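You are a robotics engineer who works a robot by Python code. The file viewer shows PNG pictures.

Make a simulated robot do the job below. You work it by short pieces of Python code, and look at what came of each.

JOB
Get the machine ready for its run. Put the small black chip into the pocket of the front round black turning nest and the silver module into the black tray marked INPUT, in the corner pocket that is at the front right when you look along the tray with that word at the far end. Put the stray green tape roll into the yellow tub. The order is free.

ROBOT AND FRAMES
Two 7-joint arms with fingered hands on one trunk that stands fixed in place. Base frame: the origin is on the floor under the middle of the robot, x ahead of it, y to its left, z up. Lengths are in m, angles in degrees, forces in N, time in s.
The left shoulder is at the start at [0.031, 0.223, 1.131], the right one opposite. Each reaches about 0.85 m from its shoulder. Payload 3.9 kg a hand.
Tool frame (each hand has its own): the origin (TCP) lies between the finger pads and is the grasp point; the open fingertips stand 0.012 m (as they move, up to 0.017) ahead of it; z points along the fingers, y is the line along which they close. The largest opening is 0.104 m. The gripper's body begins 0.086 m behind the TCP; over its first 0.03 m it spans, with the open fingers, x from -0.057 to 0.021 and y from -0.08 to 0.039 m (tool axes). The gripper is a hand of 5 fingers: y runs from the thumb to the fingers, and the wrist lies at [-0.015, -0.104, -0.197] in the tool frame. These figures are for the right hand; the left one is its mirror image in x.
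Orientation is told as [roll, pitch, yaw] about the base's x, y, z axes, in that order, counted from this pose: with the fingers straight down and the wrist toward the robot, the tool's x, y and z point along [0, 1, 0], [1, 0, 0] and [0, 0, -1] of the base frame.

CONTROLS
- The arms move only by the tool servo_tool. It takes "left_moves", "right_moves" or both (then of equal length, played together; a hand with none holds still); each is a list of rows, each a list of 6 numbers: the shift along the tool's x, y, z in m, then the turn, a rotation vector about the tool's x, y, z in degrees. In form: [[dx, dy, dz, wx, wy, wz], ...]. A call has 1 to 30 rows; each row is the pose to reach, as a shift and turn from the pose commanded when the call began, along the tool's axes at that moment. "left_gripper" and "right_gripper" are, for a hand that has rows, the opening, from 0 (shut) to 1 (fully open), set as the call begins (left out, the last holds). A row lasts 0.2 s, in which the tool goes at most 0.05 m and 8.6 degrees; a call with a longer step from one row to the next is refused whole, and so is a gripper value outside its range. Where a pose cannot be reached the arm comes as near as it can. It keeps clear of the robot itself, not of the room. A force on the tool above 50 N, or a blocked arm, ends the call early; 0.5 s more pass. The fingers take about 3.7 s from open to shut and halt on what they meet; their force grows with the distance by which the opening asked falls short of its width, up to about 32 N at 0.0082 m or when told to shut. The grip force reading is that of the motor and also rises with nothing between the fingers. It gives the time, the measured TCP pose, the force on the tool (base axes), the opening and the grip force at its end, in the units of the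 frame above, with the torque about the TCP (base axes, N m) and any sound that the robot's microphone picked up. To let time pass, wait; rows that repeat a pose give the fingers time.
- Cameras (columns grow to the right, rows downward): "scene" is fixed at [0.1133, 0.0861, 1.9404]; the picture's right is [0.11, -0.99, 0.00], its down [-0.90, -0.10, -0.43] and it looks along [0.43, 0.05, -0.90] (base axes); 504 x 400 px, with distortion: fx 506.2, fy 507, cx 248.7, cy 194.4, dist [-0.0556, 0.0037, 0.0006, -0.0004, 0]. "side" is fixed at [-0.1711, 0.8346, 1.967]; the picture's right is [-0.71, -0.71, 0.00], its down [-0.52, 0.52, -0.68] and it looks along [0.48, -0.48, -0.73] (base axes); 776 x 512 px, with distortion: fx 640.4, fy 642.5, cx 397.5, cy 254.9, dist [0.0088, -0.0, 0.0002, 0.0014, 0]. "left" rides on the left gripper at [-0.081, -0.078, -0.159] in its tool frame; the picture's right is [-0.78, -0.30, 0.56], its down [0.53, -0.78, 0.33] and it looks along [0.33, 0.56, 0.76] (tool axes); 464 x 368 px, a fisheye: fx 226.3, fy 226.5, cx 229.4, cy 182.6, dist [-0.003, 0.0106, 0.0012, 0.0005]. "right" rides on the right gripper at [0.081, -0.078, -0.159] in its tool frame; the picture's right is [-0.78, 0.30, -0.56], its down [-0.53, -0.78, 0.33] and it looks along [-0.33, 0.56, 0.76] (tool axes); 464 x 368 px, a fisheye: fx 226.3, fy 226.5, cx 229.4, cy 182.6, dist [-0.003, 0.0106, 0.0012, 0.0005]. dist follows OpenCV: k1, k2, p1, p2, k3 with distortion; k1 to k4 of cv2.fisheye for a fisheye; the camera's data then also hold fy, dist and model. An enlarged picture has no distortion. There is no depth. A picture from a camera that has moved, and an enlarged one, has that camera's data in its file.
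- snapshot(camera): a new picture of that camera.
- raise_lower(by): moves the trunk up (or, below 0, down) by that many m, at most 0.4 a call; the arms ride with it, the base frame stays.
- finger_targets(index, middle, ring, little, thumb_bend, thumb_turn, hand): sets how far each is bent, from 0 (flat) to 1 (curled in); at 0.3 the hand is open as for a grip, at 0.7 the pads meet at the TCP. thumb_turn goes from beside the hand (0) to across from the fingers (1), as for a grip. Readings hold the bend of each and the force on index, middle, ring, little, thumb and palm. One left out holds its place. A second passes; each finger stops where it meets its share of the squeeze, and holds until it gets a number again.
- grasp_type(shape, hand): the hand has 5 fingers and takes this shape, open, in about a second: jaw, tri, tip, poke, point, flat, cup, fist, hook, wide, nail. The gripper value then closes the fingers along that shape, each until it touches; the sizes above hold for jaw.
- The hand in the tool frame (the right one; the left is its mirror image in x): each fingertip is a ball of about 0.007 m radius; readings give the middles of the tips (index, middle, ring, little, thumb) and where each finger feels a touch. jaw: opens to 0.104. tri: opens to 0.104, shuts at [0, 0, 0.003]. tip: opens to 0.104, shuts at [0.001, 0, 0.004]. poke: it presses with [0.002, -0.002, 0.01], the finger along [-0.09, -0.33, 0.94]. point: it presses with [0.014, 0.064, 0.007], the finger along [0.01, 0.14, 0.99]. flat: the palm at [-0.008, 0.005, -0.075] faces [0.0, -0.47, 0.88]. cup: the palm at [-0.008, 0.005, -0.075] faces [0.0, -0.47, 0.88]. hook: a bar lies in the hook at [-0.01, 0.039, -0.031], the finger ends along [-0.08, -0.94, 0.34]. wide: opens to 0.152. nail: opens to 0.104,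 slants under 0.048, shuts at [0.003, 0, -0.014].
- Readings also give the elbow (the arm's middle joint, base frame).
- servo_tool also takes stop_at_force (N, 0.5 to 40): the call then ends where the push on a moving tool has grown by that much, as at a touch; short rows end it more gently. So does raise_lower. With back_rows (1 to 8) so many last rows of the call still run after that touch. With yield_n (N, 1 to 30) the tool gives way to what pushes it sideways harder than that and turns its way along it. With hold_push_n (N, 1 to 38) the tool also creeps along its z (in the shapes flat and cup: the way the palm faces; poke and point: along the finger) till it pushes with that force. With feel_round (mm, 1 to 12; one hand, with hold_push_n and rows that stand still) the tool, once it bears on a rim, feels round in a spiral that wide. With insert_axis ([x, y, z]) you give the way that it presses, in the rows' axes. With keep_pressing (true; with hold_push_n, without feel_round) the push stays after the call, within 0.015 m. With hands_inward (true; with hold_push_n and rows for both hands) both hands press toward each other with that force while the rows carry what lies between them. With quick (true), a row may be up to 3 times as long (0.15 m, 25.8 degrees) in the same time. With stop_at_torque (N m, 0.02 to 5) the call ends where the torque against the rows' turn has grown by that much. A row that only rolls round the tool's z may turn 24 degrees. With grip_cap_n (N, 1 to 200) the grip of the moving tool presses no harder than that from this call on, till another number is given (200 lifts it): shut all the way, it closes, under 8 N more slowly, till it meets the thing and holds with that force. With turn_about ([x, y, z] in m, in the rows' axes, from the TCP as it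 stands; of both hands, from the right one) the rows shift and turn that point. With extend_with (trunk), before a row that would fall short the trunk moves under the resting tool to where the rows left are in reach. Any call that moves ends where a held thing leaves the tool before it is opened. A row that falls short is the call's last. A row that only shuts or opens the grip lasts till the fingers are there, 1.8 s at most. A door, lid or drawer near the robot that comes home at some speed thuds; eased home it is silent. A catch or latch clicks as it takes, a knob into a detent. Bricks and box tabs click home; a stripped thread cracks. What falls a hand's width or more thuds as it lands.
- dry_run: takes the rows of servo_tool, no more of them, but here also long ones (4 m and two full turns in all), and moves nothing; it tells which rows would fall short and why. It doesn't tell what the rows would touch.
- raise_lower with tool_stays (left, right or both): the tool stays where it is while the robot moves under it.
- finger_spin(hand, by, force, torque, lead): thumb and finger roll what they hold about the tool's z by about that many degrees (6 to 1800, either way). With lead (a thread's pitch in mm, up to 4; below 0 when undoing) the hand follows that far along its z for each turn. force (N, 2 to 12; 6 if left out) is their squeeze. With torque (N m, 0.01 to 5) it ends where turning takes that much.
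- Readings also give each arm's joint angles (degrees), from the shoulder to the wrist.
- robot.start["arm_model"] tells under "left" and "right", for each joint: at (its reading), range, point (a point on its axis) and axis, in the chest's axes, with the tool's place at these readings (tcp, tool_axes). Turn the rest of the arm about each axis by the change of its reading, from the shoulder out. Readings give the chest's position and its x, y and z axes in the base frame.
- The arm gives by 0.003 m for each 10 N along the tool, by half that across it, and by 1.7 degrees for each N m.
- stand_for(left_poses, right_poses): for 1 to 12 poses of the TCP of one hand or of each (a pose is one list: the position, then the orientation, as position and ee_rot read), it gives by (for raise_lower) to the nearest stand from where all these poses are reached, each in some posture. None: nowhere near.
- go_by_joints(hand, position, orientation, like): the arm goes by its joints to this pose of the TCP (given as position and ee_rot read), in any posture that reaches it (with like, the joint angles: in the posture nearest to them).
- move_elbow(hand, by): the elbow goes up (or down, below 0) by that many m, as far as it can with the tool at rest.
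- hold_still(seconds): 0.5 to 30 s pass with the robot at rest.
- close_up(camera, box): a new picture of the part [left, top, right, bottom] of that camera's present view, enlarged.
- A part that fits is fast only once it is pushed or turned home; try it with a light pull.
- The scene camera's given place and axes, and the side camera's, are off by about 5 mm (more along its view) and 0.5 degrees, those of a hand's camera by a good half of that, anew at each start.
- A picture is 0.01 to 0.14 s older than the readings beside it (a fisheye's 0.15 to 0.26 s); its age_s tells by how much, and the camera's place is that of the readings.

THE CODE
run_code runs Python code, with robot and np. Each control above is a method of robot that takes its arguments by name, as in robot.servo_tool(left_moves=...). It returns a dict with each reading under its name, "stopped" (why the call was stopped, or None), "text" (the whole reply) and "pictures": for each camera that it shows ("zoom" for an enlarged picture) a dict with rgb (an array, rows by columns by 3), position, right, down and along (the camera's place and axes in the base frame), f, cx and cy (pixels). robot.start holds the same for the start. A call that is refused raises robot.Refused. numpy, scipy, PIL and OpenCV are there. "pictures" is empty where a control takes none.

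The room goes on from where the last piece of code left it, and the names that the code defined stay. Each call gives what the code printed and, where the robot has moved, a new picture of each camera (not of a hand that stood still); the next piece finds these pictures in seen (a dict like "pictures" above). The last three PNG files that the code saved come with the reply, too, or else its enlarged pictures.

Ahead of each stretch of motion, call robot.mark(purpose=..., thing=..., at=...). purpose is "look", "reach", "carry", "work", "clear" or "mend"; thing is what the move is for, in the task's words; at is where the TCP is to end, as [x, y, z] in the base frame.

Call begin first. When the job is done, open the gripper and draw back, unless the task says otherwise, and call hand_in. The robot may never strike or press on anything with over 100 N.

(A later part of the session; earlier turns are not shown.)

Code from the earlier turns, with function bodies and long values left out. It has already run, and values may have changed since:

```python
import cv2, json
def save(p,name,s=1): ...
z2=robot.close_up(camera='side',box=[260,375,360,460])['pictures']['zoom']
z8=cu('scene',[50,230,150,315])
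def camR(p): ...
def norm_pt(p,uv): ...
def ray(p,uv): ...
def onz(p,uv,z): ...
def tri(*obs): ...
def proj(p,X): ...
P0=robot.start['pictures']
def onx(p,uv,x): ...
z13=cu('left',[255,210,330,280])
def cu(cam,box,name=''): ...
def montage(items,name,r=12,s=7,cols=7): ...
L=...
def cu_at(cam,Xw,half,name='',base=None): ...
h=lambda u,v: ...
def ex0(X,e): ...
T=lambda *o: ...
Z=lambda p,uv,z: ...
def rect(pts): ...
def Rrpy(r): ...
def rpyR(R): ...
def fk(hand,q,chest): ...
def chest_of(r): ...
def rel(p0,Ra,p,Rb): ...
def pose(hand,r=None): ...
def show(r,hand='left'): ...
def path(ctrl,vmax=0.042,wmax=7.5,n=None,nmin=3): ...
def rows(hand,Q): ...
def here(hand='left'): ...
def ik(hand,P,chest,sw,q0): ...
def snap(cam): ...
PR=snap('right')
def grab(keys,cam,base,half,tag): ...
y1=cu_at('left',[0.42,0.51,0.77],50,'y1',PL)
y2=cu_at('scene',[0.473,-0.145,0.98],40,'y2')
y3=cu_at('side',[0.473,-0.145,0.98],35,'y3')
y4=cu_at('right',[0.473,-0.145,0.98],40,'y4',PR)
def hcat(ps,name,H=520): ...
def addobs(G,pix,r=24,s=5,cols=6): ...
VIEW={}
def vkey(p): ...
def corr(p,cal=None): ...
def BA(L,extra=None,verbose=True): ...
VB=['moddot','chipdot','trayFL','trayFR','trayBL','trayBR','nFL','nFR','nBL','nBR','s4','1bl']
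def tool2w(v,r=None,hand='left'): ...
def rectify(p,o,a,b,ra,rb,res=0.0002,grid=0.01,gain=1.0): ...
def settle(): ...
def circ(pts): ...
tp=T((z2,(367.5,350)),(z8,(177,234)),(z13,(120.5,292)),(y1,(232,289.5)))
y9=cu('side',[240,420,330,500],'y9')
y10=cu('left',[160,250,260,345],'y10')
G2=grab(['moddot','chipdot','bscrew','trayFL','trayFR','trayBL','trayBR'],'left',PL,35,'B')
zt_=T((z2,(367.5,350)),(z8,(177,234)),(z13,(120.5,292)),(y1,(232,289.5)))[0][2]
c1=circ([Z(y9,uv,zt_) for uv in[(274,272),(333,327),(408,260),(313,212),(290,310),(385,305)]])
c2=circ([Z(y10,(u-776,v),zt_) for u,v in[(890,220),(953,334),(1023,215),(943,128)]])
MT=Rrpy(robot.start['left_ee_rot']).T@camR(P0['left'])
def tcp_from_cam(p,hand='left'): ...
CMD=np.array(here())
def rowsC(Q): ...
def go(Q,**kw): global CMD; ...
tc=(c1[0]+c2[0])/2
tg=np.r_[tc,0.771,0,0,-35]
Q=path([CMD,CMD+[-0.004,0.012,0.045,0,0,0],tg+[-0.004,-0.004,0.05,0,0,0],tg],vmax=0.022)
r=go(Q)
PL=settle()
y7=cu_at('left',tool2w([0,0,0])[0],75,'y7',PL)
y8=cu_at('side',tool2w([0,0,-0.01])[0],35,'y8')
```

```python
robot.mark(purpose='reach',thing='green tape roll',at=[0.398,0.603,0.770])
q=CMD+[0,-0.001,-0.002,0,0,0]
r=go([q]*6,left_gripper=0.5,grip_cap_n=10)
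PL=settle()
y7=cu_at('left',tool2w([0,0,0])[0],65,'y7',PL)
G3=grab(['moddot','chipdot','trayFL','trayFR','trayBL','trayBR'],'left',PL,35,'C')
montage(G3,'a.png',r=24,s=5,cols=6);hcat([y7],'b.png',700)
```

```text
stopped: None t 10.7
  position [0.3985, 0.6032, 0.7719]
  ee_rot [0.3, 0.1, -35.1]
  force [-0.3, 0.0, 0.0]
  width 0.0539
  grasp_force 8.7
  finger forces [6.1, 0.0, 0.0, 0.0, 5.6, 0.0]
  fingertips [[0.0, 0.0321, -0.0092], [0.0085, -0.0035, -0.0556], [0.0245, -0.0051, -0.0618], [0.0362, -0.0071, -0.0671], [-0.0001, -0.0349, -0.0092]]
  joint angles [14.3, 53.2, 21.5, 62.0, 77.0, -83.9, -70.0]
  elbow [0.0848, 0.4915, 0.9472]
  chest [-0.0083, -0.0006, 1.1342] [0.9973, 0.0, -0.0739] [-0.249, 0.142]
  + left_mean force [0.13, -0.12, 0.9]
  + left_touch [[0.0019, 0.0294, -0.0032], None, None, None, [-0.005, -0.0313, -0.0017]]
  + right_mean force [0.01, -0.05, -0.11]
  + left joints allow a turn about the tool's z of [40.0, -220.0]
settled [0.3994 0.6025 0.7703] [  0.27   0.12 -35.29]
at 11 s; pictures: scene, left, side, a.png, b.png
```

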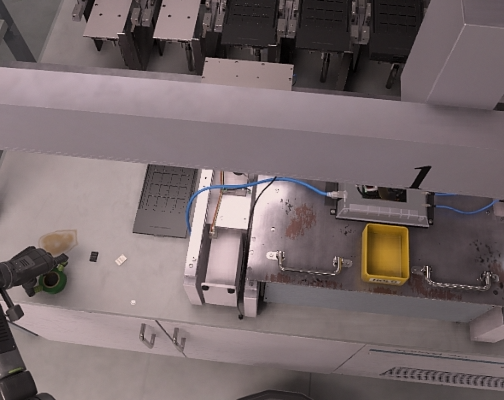

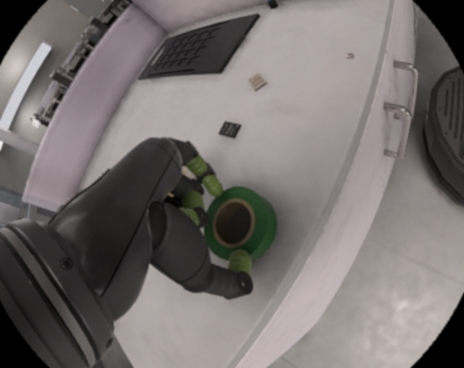

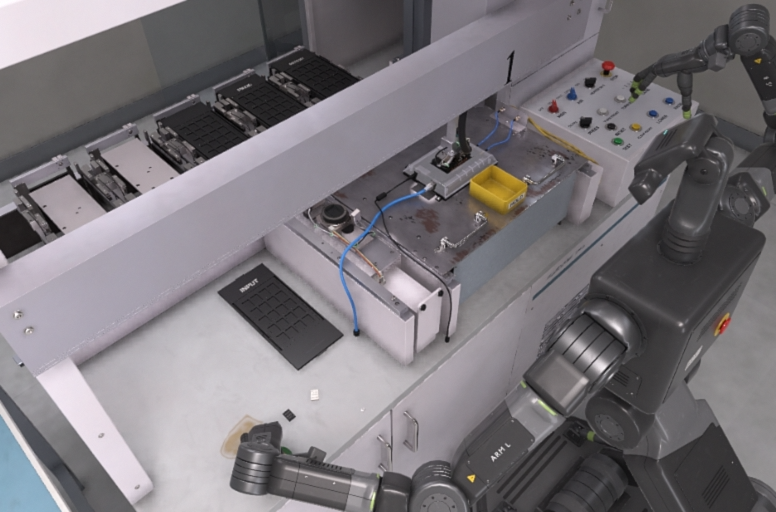

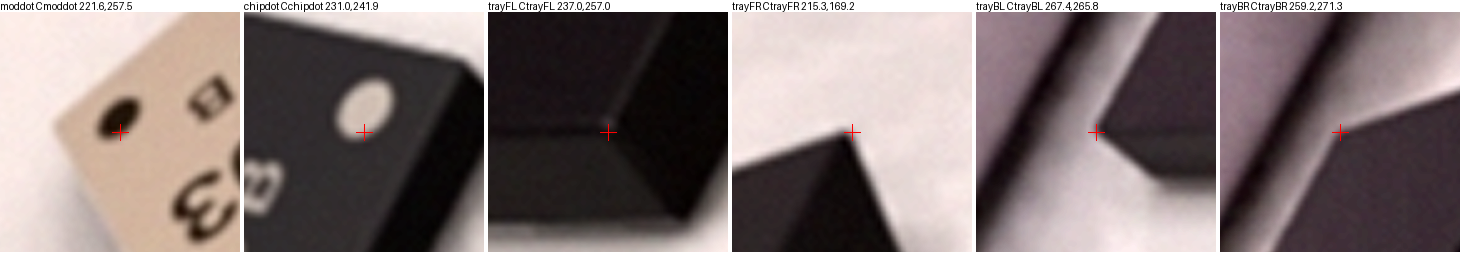

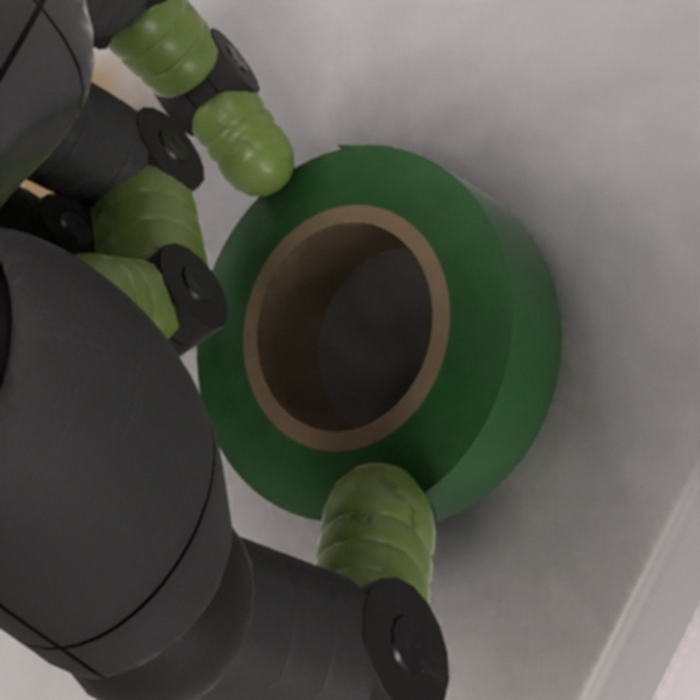

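```python
addobs(G3,[(118,119),(365,109),(607,131),(848,131),(1097,131),(1340,132)])
robot.mark(purpose='mend',thing='green tape roll',at=[0.398,0.603,0.769])
r=robot.grasp_type(shape='tip',hand='left');show(r)
PL=settle()
y7=cu_at('left',tool2w([0,0,0])[0],65,'y7',PL)
def overlay(p,curves,s=2,cal=True):
    im=cv2.resize(p['rgb'],None,fx=s,fy=s,interpolation=cv2.INTER_CUBIC).copy()
    cols=[(255,0,0),(0,255,255),(255,255,0),(255,0,255)]
    for i,c in enumerate(curves):
        uv=(proj(corr(p),c)+0.5)*s-0.5
        cv2.polylines(im,[np.round(uv*16).astype(np.int32)],True,cols[i%4],1,cv2.LINE_AA,4)
    return im
def ring(c,r):
    a=np.linspace(0,2*np.pi,60);return np.array(c)+np.c_[r*np.cos(a),r*np.sin(a),0*a]
hcat([overlay(y7,[ring([*tc,zt_],0.031),ring([*tc,zt_],0.0203)])],'b.png',None)
```

```text
stopped: None t 11.6
  position [0.3986, 0.6033, 0.7699]
  ee_rot [0.3, 0.1, -35.1]
  force [-0.3, -0.6, -0.5]
  width 0.0919
  grasp_force 0.0
  finger forces [0.0, 0.0, 0.1, 0.1, 0.0, 0.0]
  fingertips [[0.0003, 0.0555, 0.0028], [0.0091, -0.0042, -0.0483], [0.0252, -0.0073, -0.0572], [0.0354, -0.0075, -0.064], [-0.0011, -0.0577, 0.0017]]
  joint angles [14.3, 53.2, 21.5, 62.0, 77.0, -83.9, -70.0]
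  elbow [0.0848, 0.4915, 0.9472]
  chest [-0.0099, 0.0009, 1.1335] [0.9972, -0.0001, -0.0742] [-0.249, 0.142]
settled [0.4003 0.6025 0.7711] [  0.38   0.1  -35.33]
at 12 s; pictures: scene, left, side, b.png
```

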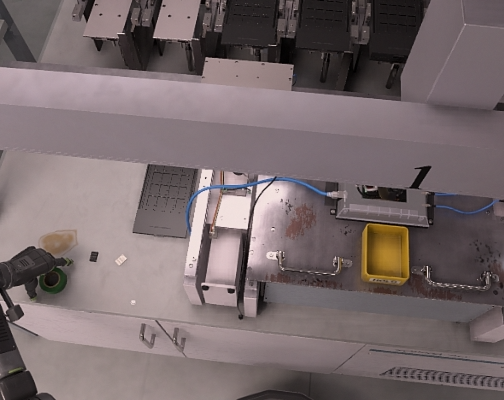

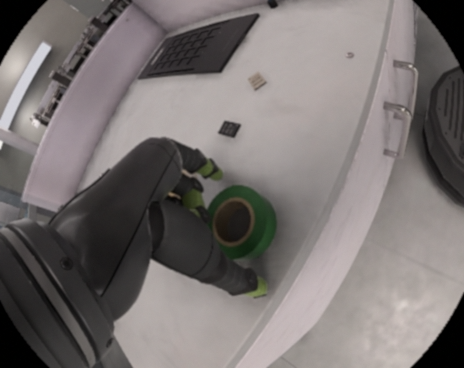

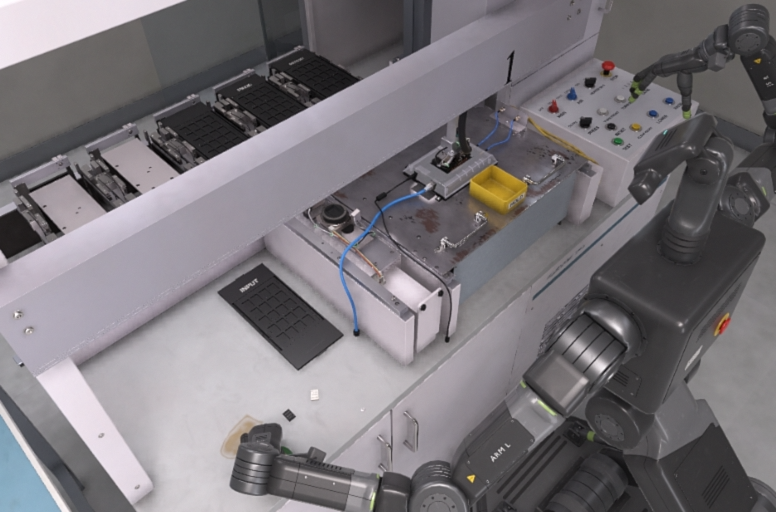

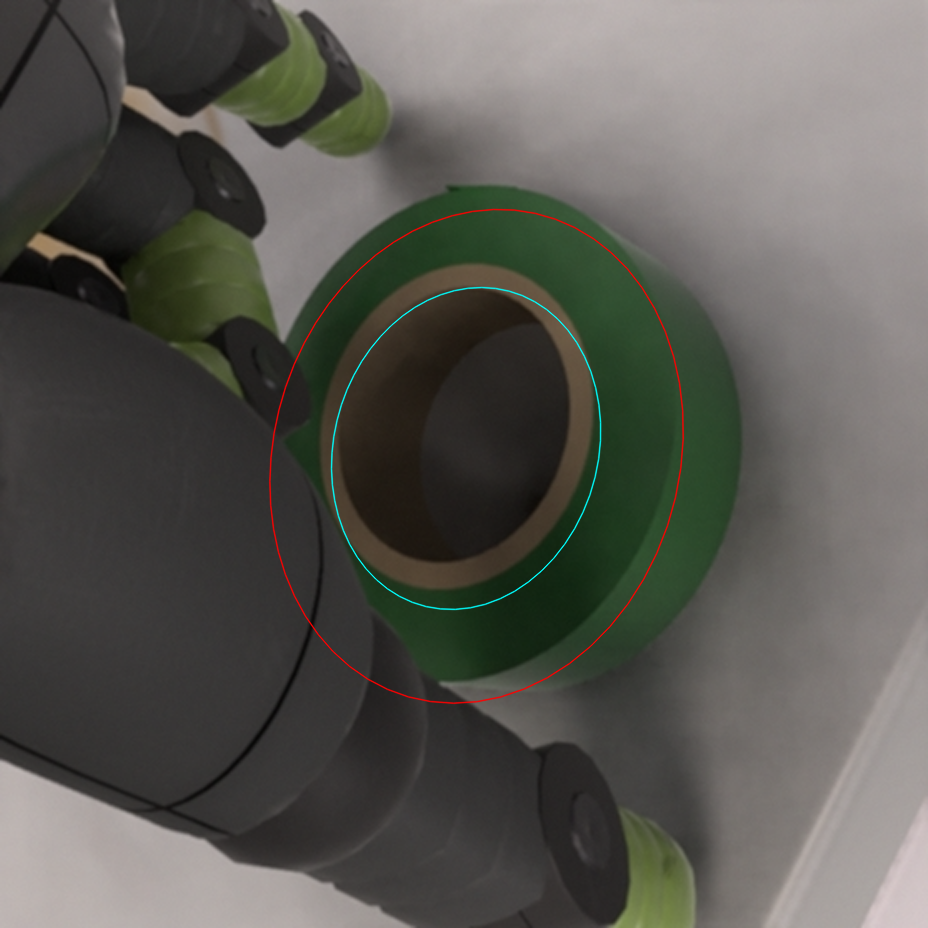

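```python
print(circ([Z(y7,h(*uv),zt_) for uv in[(320,440),(440,589),(594,410),(475,263)]]))
robot.mark(purpose='reach',thing='green tape roll',at=[0.399,0.602,0.769])
q=CMD+[0,0,-0.001,0,0,0]
r=go([q],left_gripper=0.45,grip_cap_n=10)
PL=settle()
y7=cu_at('left',tool2w([0,0,-0.01])[0],75,'y7',PL)
y8=cu_at('scene',tool2w([0,0,-0.02])[0],30,'y8')
hcat([y7,y8],'b.png',600)
```

```text
(array([0.4007, 0.6014]), np.float64(0.02092263271932437))
stopped: None t 12.5
  position [0.3992, 0.6027, 0.7691]
  ee_rot [0.3, 0.0, -35.1]
  force [-0.3, -0.3, -0.3]
  width 0.0654
  grasp_force 0.1
  finger forces [0.0, 0.0, 0.1, 0.0, 0.2, 0.0]
  fingertips [[-0.0002, 0.0421, 0.0047], [0.009, -0.0037, -0.047], [0.0255, -0.0066, -0.0559], [0.0364, -0.0085, -0.0618], [0.0004, -0.0378, 0.0028]]
  joint angles [14.1, 53.1, 21.6, 62.1, 77.0, -83.7, -70.1]
  elbow [0.084, 0.4877, 0.9481]
  chest [-0.0103, 0.0005, 1.1335] [0.9973, 0.0, -0.0739] [-0.249, 0.142]
  + left joints allow a turn about the tool's z of [40.0, -220.0]
settled [0.3983 0.6025 0.7692] [  0.26  -0.03 -35.3 ]
at 13 s; pictures: scene, left, side, b.png
```

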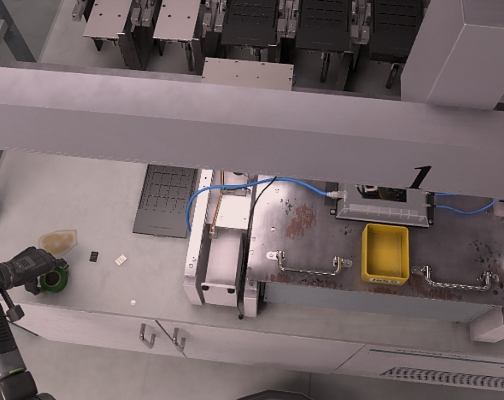

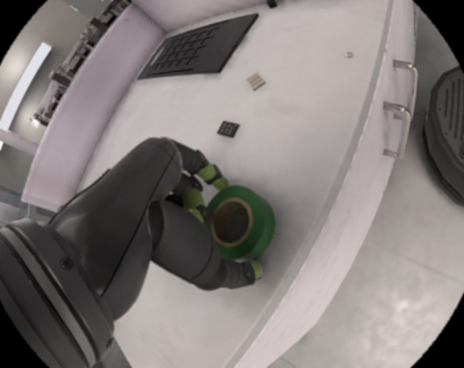

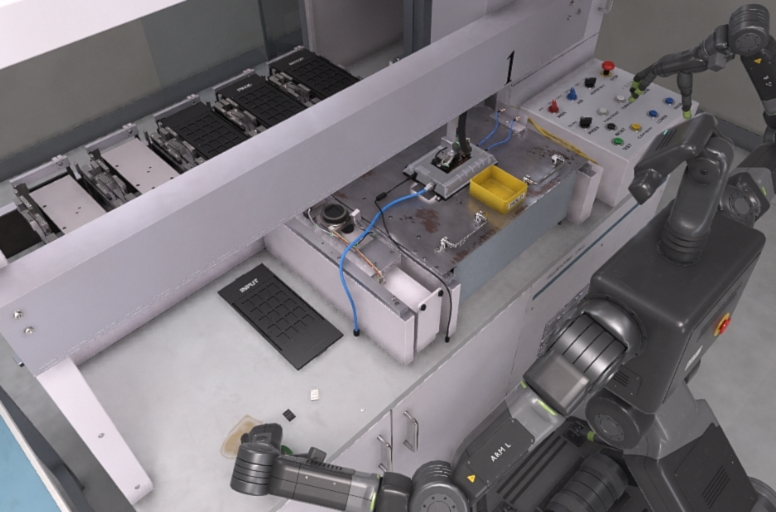

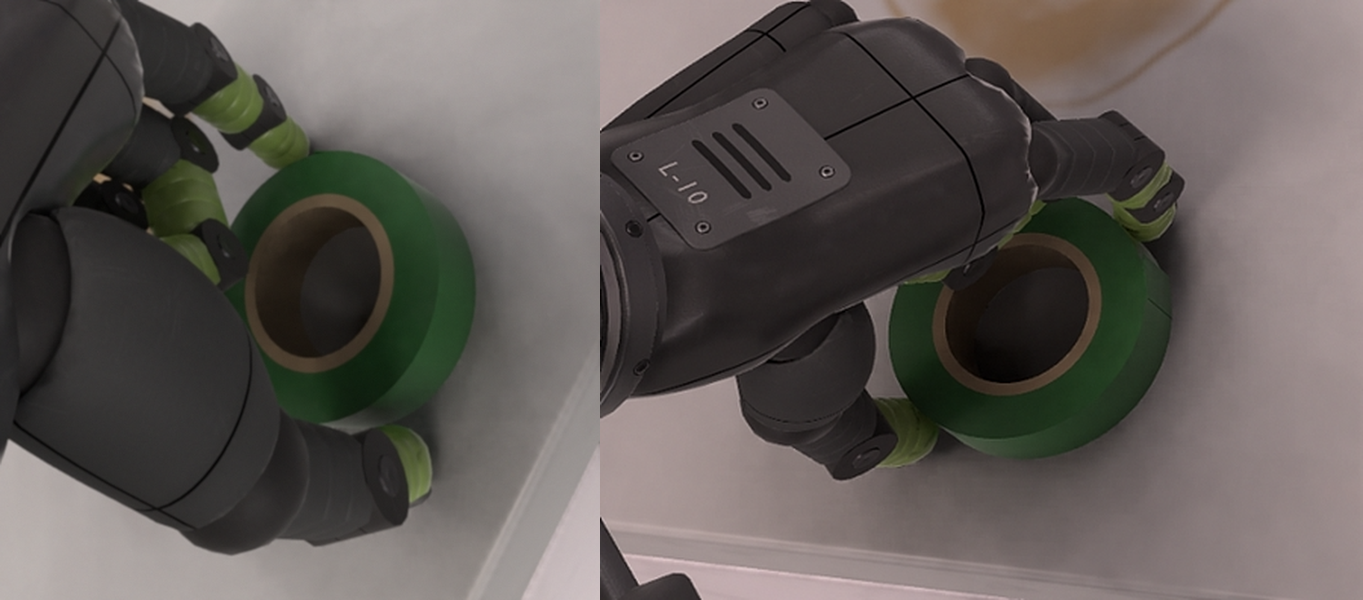

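```python
r=robot.servo_tool(left_moves=[[0]*6],left_gripper=0.0,grip_cap_n=10);show(r)
PL=settle()
y7=cu_at('left',tool2w([0,0,-0.01])[0],75,'y7',PL)
y8=cu_at('scene',tool2w([0,0,-0.02])[0],30,'y8')
hcat([y7,y8],'b.png',600)
p,e=pose('left');Rt=Rrpy(e)
hcat([rectify(q,p,Rt[:,1],Rt[:,2],(-.08,.08),(-.08,.02),0.00025,gain=1.4) for q in(y7,y8)],'a.png',None)
```

```text
stopped: None t 13.6
  position [0.3995, 0.6031, 0.7692]
  ee_rot [0.3, 0.0, -35.1]
  force [0.4, 0.4, 0.1]
  width 0.0542
  grasp_force 10.4
  finger forces [9.5, 0.0, 0.0, 0.1, 9.5, 0.0]
  fingertips [[-0.0015, 0.0357, 0.0036], [0.0088, -0.0035, -0.0542], [0.0242, -0.0071, -0.0615], [0.036, -0.0064, -0.0672], [-0.0004, -0.0341, 0.0031]]
  joint angles [14.2, 53.1, 21.6, 61.9, 76.9, -83.7, -70.1]
  elbow [0.081, 0.4894, 0.9459]
  chest [-0.0102, 0.0006, 1.1335] [0.9973, 0.0, -0.074] [-0.249, 0.142]
  + left_mean force [-0.02, 0.08, 0.13]
  + left_touch [[0.0001, 0.03, 0.0044], None, None, None, [-0.0007, -0.0289, 0.0029]]
  + right_mean force [-0.24, -0.03, 0.05]
  + left joints allow a turn about the tool's z of [40.0, -220.0]
settled [0.3983 0.6028 0.7693] [  0.27  -0.   -35.3 ]
at 14 s; pictures: scene, left, side, b.png, a.png
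```

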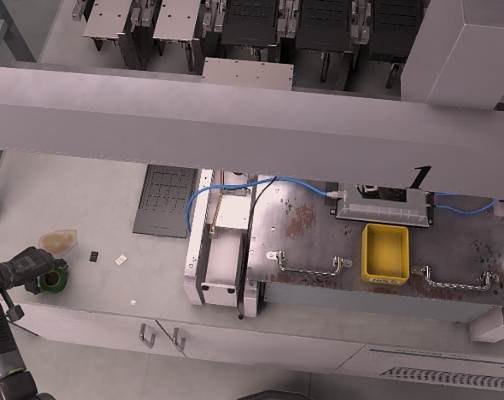

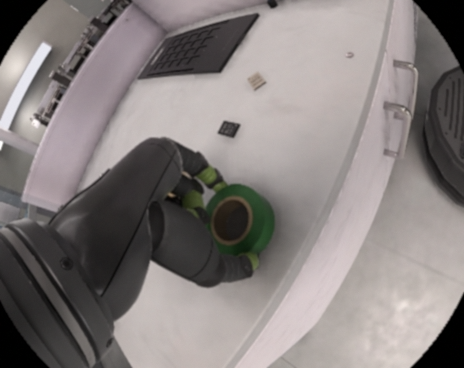

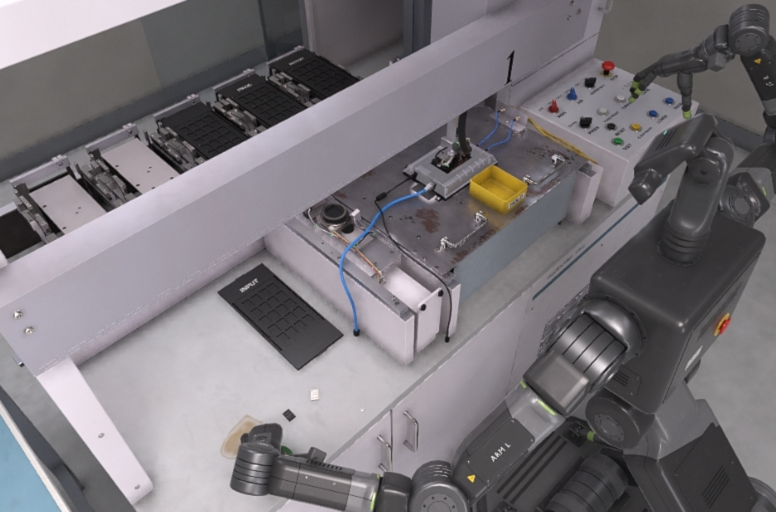

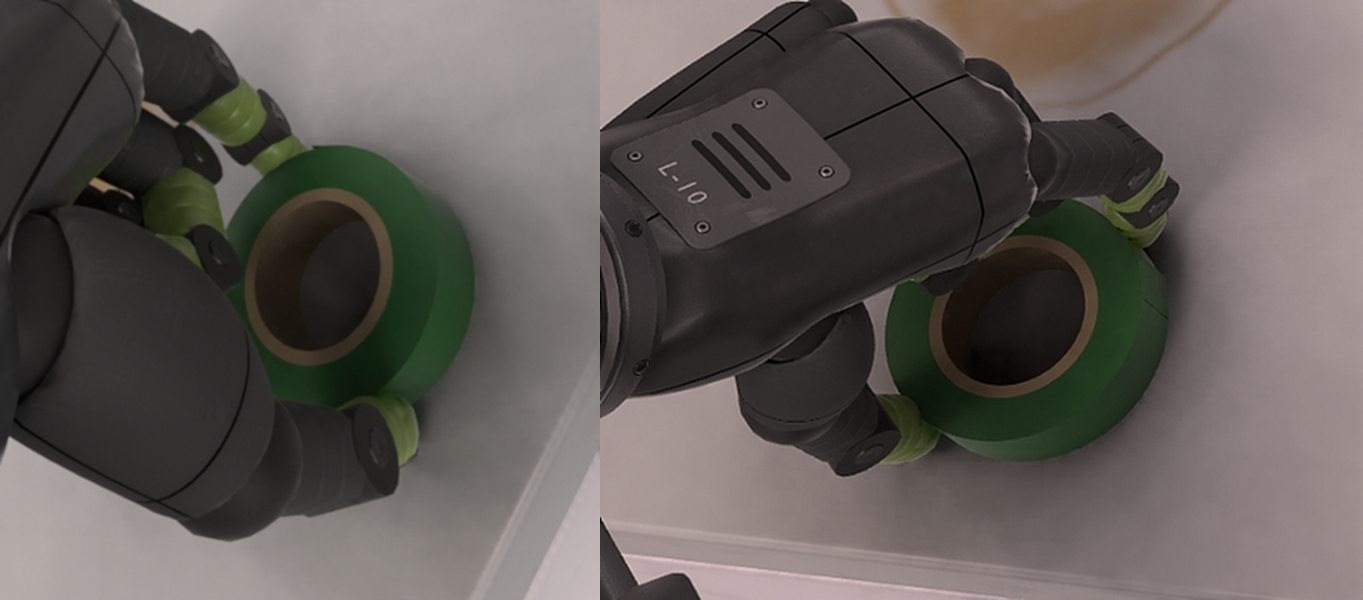

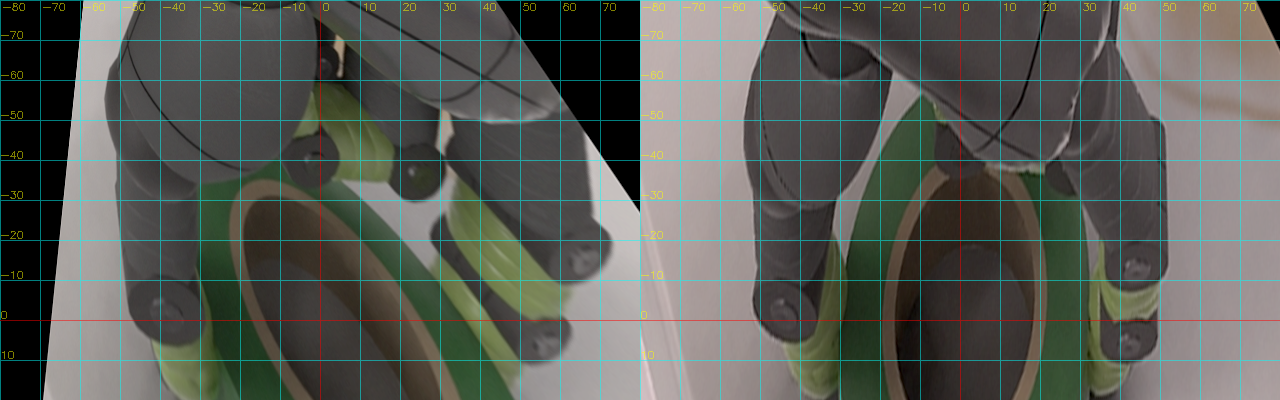

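```python
X=BA(L,ex0,VB)
for a,b,c in[((153,46),(691-504,193),(751-464,147)),((357,67),(852-504,88),(878-464,270)),((361,319),(1107-504,238),(730-464,357)),((148,297),(947-504,357),(575-464,213))]:
    print('tub',T((y2,a),(y3,b),(y4,c)))
def top(p,c,hx,hy,res=0.00025,grid=0.01,gain=1.0): return rectify(p,c,[0,-1,0],[-1,0,0],(-hy,hy),(-hx,hx),res,grid,gain)
hcat([top(q,[0.4755,-0.1415,0.9945],0.07,0.055) for q in(y2,y3,y4)],'a.png',None)
Q=path([CMD,CMD+[0,0,0.12,0,0,0],[0.40,0.52,1.045,0,0,-35],[0.42,0.2,1.045,0,0,-35],[0.465,-0.08,1.045,0,0,-34],[0.4755,-0.1415,1.03,0,0,-34]],vmax=0.042)
print(len(Q));print(Q[:,:3])
print(robot.dry_run(left_moves=rowsC(Q))['text'])
```

```text
scene [ 0.8 -0.4  0.2] [ 0.38 -0.39  0.18] sd [2.6 1.9 2.9] [0.1  0.14 0.12]
side [ 0.1 -0.9 -5.3] [ 0.14 -0.08 -0.07] sd [2.4 2.4 2.6] [0.1  0.11 0.09]
left [-0.4  0.6  4.7] [-0.25 -0.16  0.11] sd [1.5 1.3 2.1] [0.09 0.08 0.1 ]
right [ 0.6 -1.4  2.5] [-0.15 -0.13 -0.13] sd [1.5 1.4 2.1] [0.11 0.11 0.1 ]
  view left [0.2655 0.2878 1.4272] [-0.15  0.01 -0.02] [ 0.03 -0.03  0.02]
  view left [0.2888 0.5806 0.9291] [-0.01  0.26 -0.21] [ 0.02 -0.    0.02]
  view left [0.2919 0.5008 0.9292] [-0.4  -1.03  0.16] [-0.01 -0.   -0.  ]
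  view left [0.2935 0.49   1.0135] [0.63 0.45 0.1 ] [-0.07  0.02 -0.02]
  view right [ 0.1786 -0.3346  1.3382] [-0.11 -0.   -0.12] [ 0.03 -0.06 -0.03]
  view right [0.2901 0.1206 1.3529] [ 0.13 -0.05  0.14] [-0.05  0.04  0.01]
rms 0.5002242574172021
 outlier trayFL z7 [0.3418 2.569 ]
moddot [0.4801 0.4494 0.7585] [1.4 1.3 2.2]
chipdot [0.4607 0.5139 0.7587] [1.4 1.3 2.2]
trayFL [0.5433 0.437  0.7623] [1.4 1.3 2.2]
trayFR [0.543  0.3014 0.7624] [1.5 1.3 2.2]
trayBL [0.8579 0.4367 0.7624] [1.7 1.5 2.2]
trayBR [0.8579 0.3012 0.7624] [1.8 1.5 2.2]
s4 [0.5139 0.087  0.9505] [1.5 1.3 2.2]
1bl [ 0.4704 -0.1003  1.2733] [1.6 1.4 2.1]
nFL [0.6713 0.2002 0.9762] [1.4 1.2 2.2]
nFR [0.672  0.164  0.9763] [1.5 1.2 2.2]
nBL [0.7083 0.2003 0.9762] [1.4 1.3 2.2]
nBR [0.7085 0.1644 0.9761] [1.5 1.3 2.2]
tub (array([ 0.5276, -0.1014,  0.996 ]), [0.0011, 0.001, 0.0012])
tub (array([ 0.5274, -0.1825,  0.9953]), [0.0015, 0.0011, 0.0007])
tub (array([ 0.4222, -0.1823,  0.9944]), [0.0008, 0.0007, 0.0006])
tub (array([ 0.4225, -0.1007,  0.9948]), [0.0009, 0.0004, 0.0013])
24
[[ 0.3978  0.602   0.7789]
 [ 0.3978  0.6004  0.8085]
 [ 0.398   0.5949  0.8487]
 [ 0.3984  0.584   0.8892]
 [ 0.399   0.5669  0.9275]
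 [ 0.4001  0.5429  0.9618]
 [ 0.4015  0.5121  0.9901]
 [ 0.4034  0.476   1.0113]
 [ 0.4056  0.4366  1.0256]
 [ 0.4083  0.3957  1.0347]
 [ 0.4113  0.3542  1.0401]
 [ 0.4147  0.3124  1.043 ]
 [ 0.4186  0.2707  1.0444]
 [ 0.4228  0.2289  1.0449]
 [ 0.4275  0.1872  1.045 ]
 [ 0.4326  0.1455  1.045 ]
 [ 0.438   0.1039  1.0449]
 [ 0.4438  0.0623  1.0445]
 [ 0.4498  0.0207  1.0438]
 [ 0.456  -0.0208  1.0425]
 [ 0.4625 -0.0622  1.0402]
 [ 0.4689 -0.1021  1.0366]
 [ 0.4737 -0.131   1.0323]
 [ 0.4755 -0.1415  1.03  ]]
every row is in reach
left fingertips at the last pose, as now bent (base frame): [[0.507, -0.163, 1.025], [0.48, -0.133, 1.084], [0.486, -0.118, 1.092], [0.492, -0.109, 1.097], [0.45, -0.123, 1.027]]
at 14 s; pictures: scene, side, a.png
```

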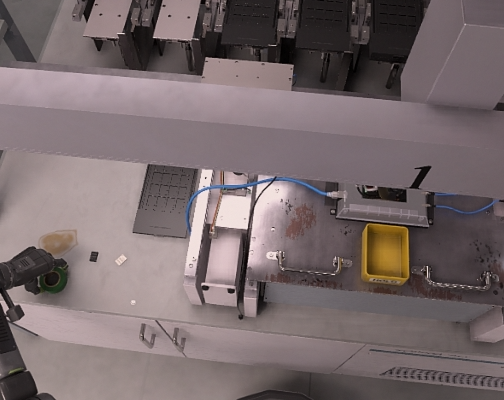

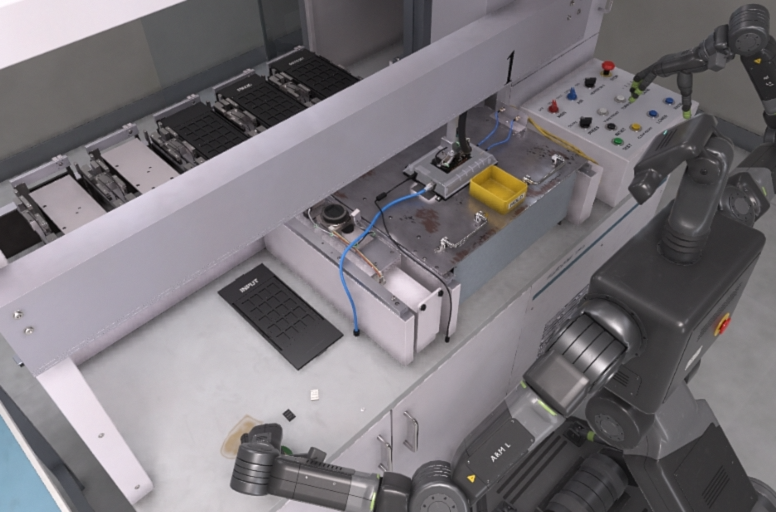

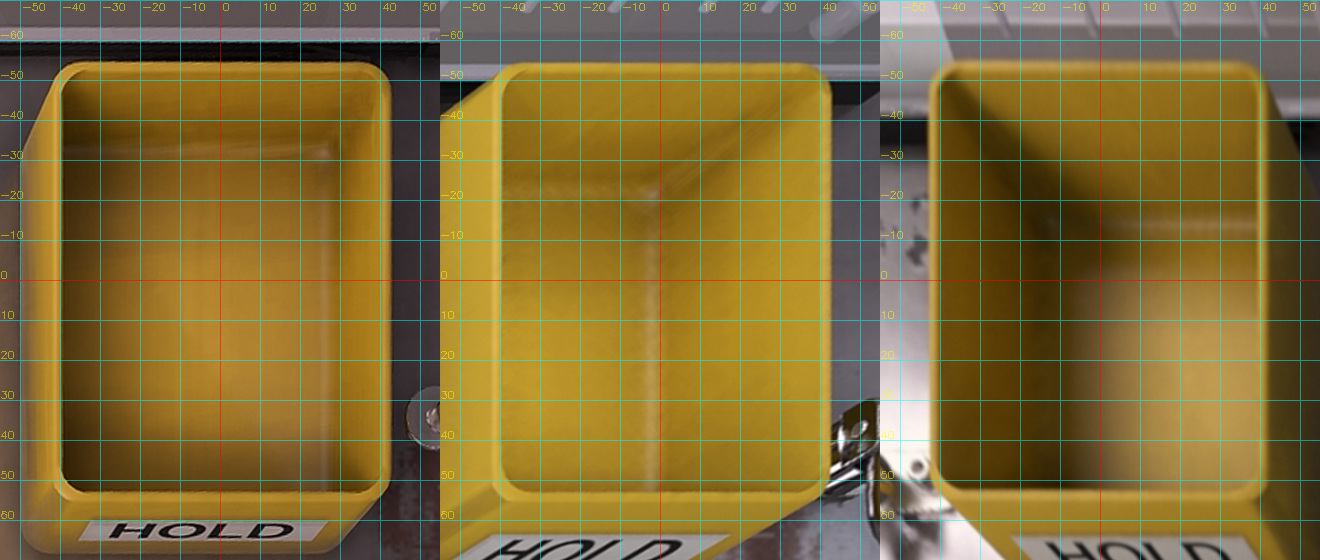

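```python
robot.mark(purpose='carry',thing='green tape roll',at=[0.4753,-0.1415,0.968])
r=go(Q)
PL=settle()
y7=cu_at('left',tool2w([0,0,0.02])[0],80,'y7',PL)
y8=cu_at('right',[0.475,-0.1415,1.01],45,'y8',PR)
y9=cu_at('side',[0.43,-0.1,1.15],70,'y9')
hcat([y7,y8],'b.png',640);hcat([y9],'a.png',None)
```

```text
stopped: None t 19.5
  position [0.4785, -0.142, 1.0281]
  ee_rot [0.0, 0.5, -34.2]
  force [0.9, -0.5, -0.4]
  width 0.0547
  grasp_force 10.0
  finger forces [9.3, 0.1, 0.0, 0.0, 9.3, 0.0]
  fingertips [[0.0, 0.0364, 0.0042], [0.0087, -0.0035, -0.0584], [0.0254, -0.0045, -0.0652], [0.0367, -0.0058, -0.0707], [-0.0016, -0.034, 0.0028]]
  joint angles [88.1, -0.2, -65.0, 88.0, 54.7, -89.6, 45.1]
  elbow [0.3578, 0.2043, 1.1038]
  chest [-0.0077, -0.0035, 1.134] [0.9972, 0.0002, -0.0749] [-0.249, 0.142]
  + left_touch [[0.0002, 0.0319, 0.0042], None, None, None, [-0.0007, -0.0289, 0.0028]]
  + left joints allow a turn about the tool's z of [100.0, -80.0]
settled [ 0.4784 -0.1414  1.0284] [  0.17   0.53 -34.21]
at 20 s; pictures: scene, left, side, b.png, a.png
```

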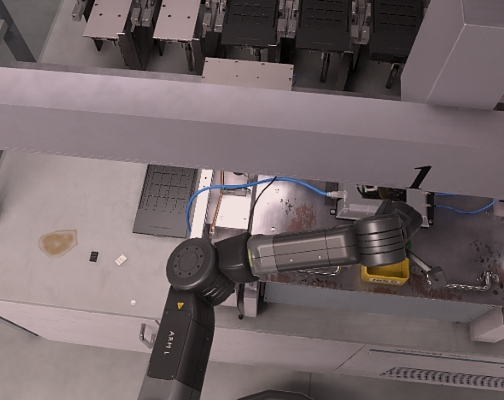

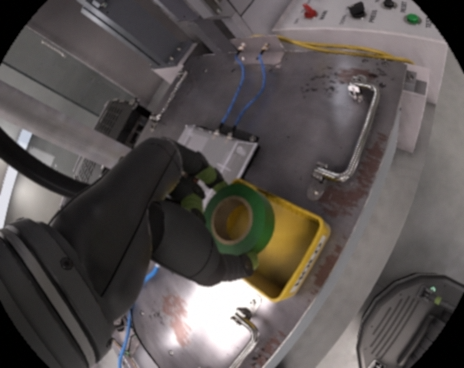

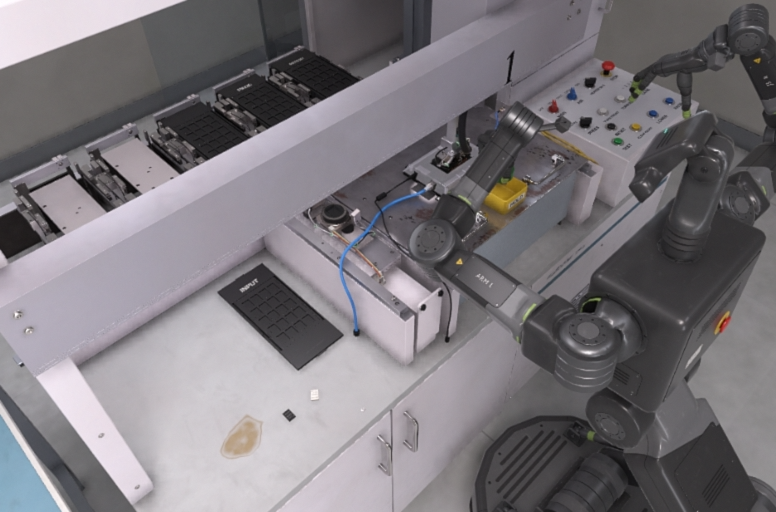

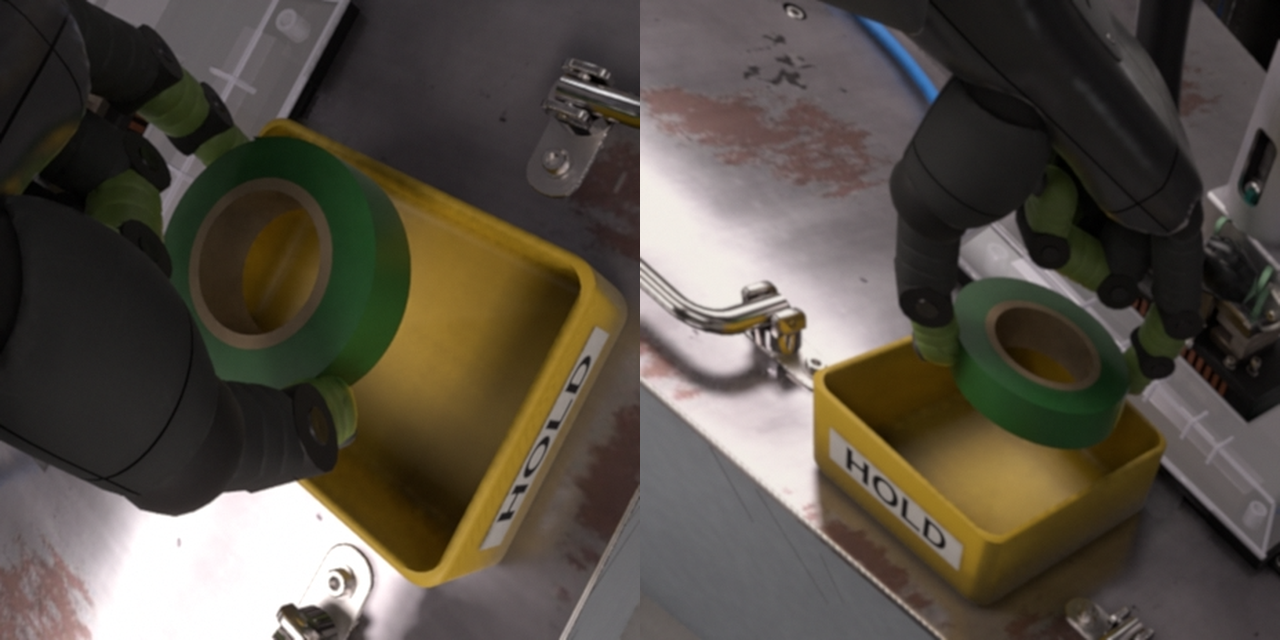

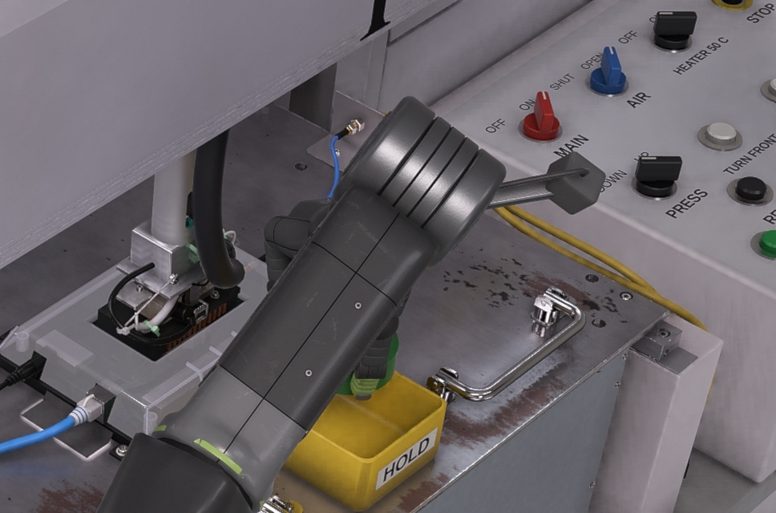

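```python
p,e=pose('left');Rt=Rrpy(e)
hcat([top(y7,[0.4755,-0.1415,0.9945],0.07,0.055,gain=1.5),rectify(y8,p,Rt[:,1],Rt[:,2],(-.08,.08),(-.1,.04),0.00025,gain=1.6)],'a.png',None)
```

```text
at 20 s; pictures: a.png
```

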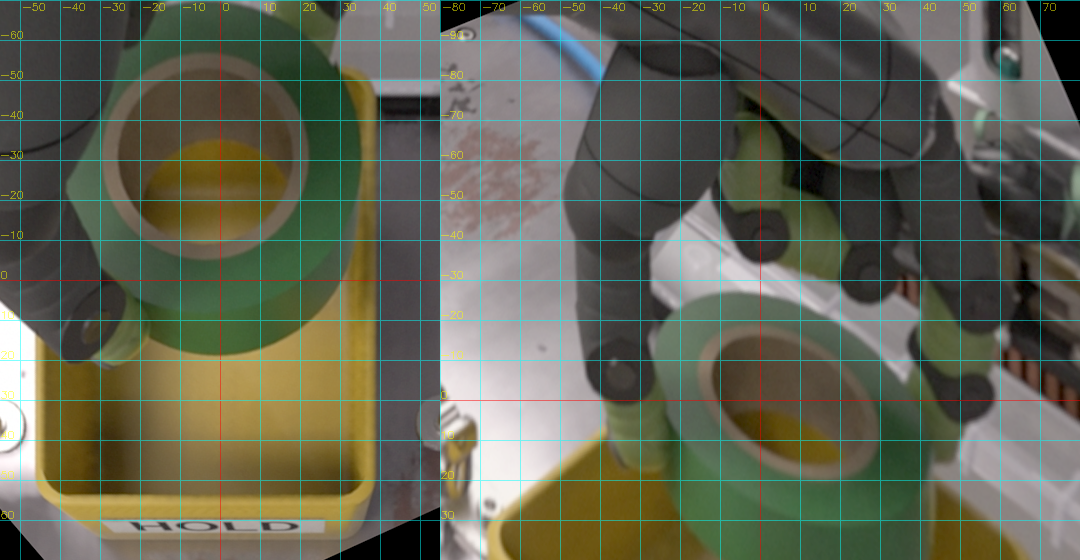

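```python
CMD=np.array(here())
robot.mark(purpose='carry',thing='green tape roll',at=[0.4742,-0.1378,0.967])
Q=path([CMD,[0.4742,-0.1378,1.018,0,0,-34],[0.4742,-0.1378,1.01,0,0,-34],[0.4742,-0.1378,1.0,0,0,-34],[0.4742,-0.1378,0.9645,0,0,-34]],vmax=0.005)
r=go(Q,stop_at_force=3)
PL=settle()
y7=cu_at('left',tool2w([0,0,-0.01])[0],95,'y7',PL)
y8=cu_at('right',[0.475,-0.1415,0.99],45,'y8',PR)
hcat([y7,y8],'b.png',640)
```

```text
stopped: stopped in row 16 (left hand): the force on the tool changed by as much as was asked; the commanded pose now lies on the row's line, as far along as the tool got t 23.4
  position [0.4752, -0.1387, 0.9686]
  ee_rot [0.0, -0.1, -33.6]
  force [-0.7, -0.3, 0.7]
  width 0.0553
  grasp_force 9.9
  finger forces [9.2, 0.0, 0.1, 0.1, 9.3, 0.1]
  fingertips [[0.0, 0.0364, 0.0042], [0.0087, -0.0035, -0.0584], [0.0254, -0.0045, -0.0652], [0.0367, -0.0058, -0.0707], [-0.0002, -0.0341, 0.0023]]
  joint angles [81.4, 2.2, -69.1, 92.3, 48.7, -85.8, 47.7]
  elbow [0.3541, 0.2175, 1.0658]
  chest [-0.0078, -0.0034, 1.134] [0.9972, 0.0002, -0.0748] [-0.249, 0.143]
  + left_touch [[0.0001, 0.0317, 0.0047], None, None, None, [-0.0007, -0.0283, 0.0029]]
  + left joints allow a turn about the tool's z of [110.0, -90.0]
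  + stopped in row 16 (left hand) the force on the tool changed by as much as was asked; the commanded pose now lies on the row's line, as far along as the tool got
settled [ 0.4746 -0.1382  0.9678] [  0.06  -0.24 -33.68]
at 23 s; pictures: scene, left, side, b.png
```

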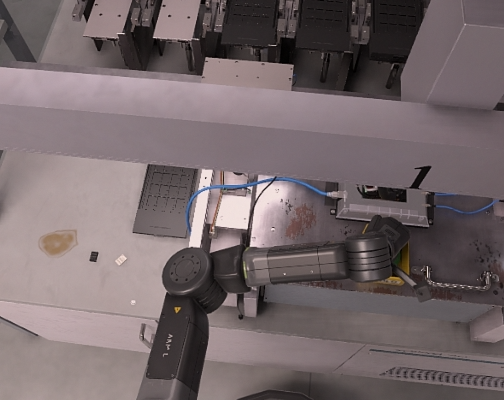

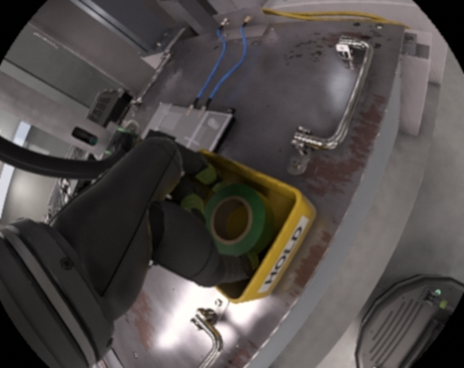

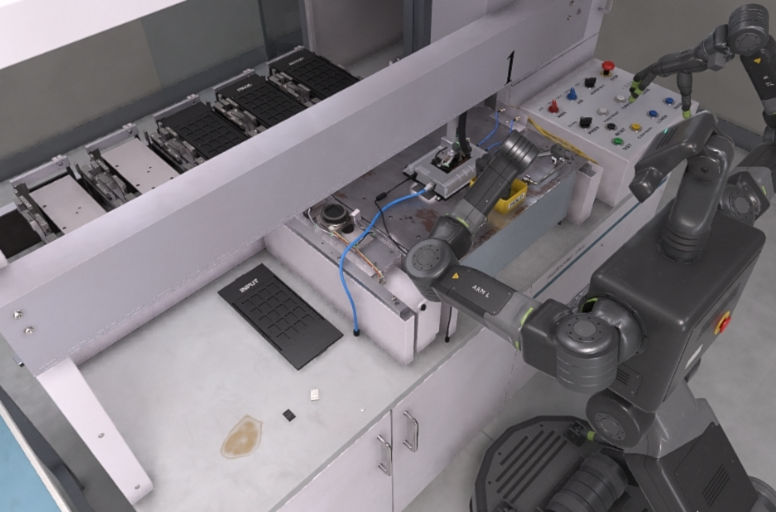

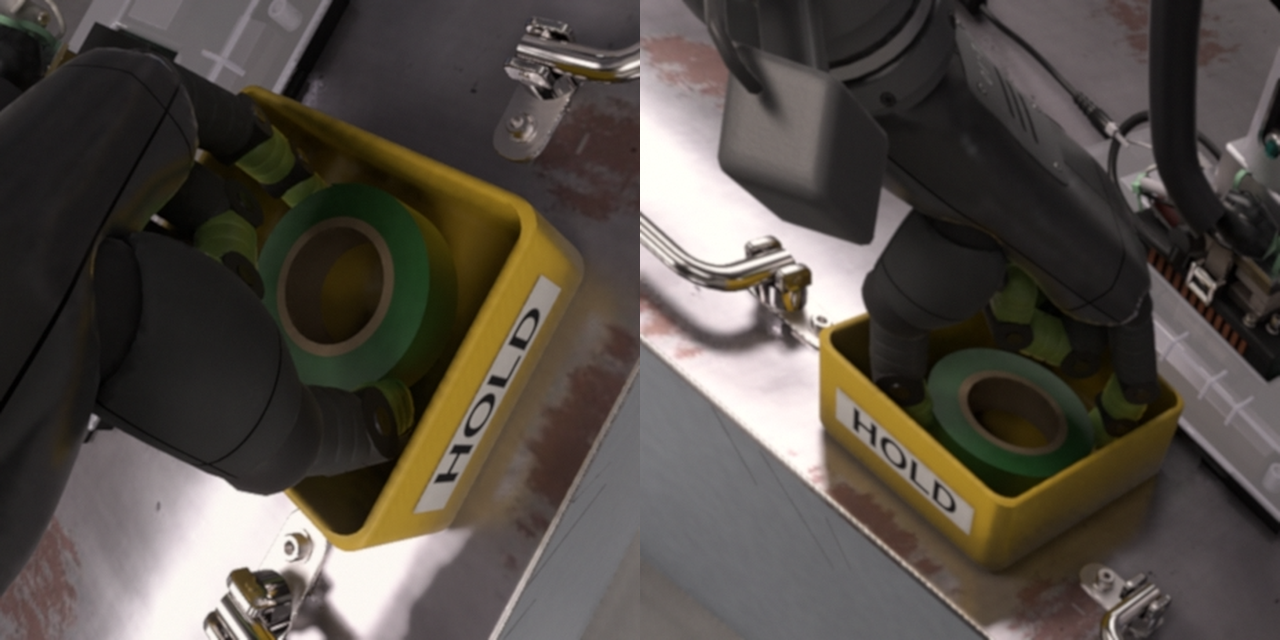

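```python
CMD=np.array(here())
robot.mark(purpose='clear',thing='green tape roll',at=[0.474,-0.138,1.03])
r=robot.servo_tool(left_moves=[[0]*6],left_gripper=0.635);show(r)
PL=settle()
y7=cu_at('left',tool2w([0,0,-0.01])[0],95,'y7',PL)
y8=cu_at('right',[0.475,-0.1415,0.99],45,'y8',PR)
hcat([y7,y8],'b.png',640)
```

```text
stopped: None t 25.6
  position [0.4737, -0.1395, 0.9681]
  ee_rot [0.0, -0.2, -33.6]
  force [-0.1, -1.1, 0.1]
  width 0.0666
  grasp_force 0.1
  finger forces [0.1, 0.1, 0.0, 0.0, 0.1, 0.0]
  fingertips [[0.0, 0.0396, 0.0042], [0.0088, -0.0038, -0.0469], [0.0249, -0.0072, -0.0556], [0.036, -0.0079, -0.062], [0.0005, -0.0406, 0.0024]]
  joint angles [81.4, 2.2, -69.0, 92.5, 48.7, -85.9, 47.8]
  elbow [0.3541, 0.2175, 1.0658]
  chest [-0.0077, -0.0034, 1.134] [0.9972, 0.0002, -0.0748] [-0.249, 0.143]
  + left_mean force [0.13, 0.04, 0.36]
  + right_mean force [-0.05, 0.07, -0.06]
  + left joints allow a turn about the tool's z of [110.0, -90.0]
settled [ 0.4748 -0.139   0.9687] [ -0.01  -0.14 -33.68]
at 26 s; pictures: scene, left, side, b.png
```

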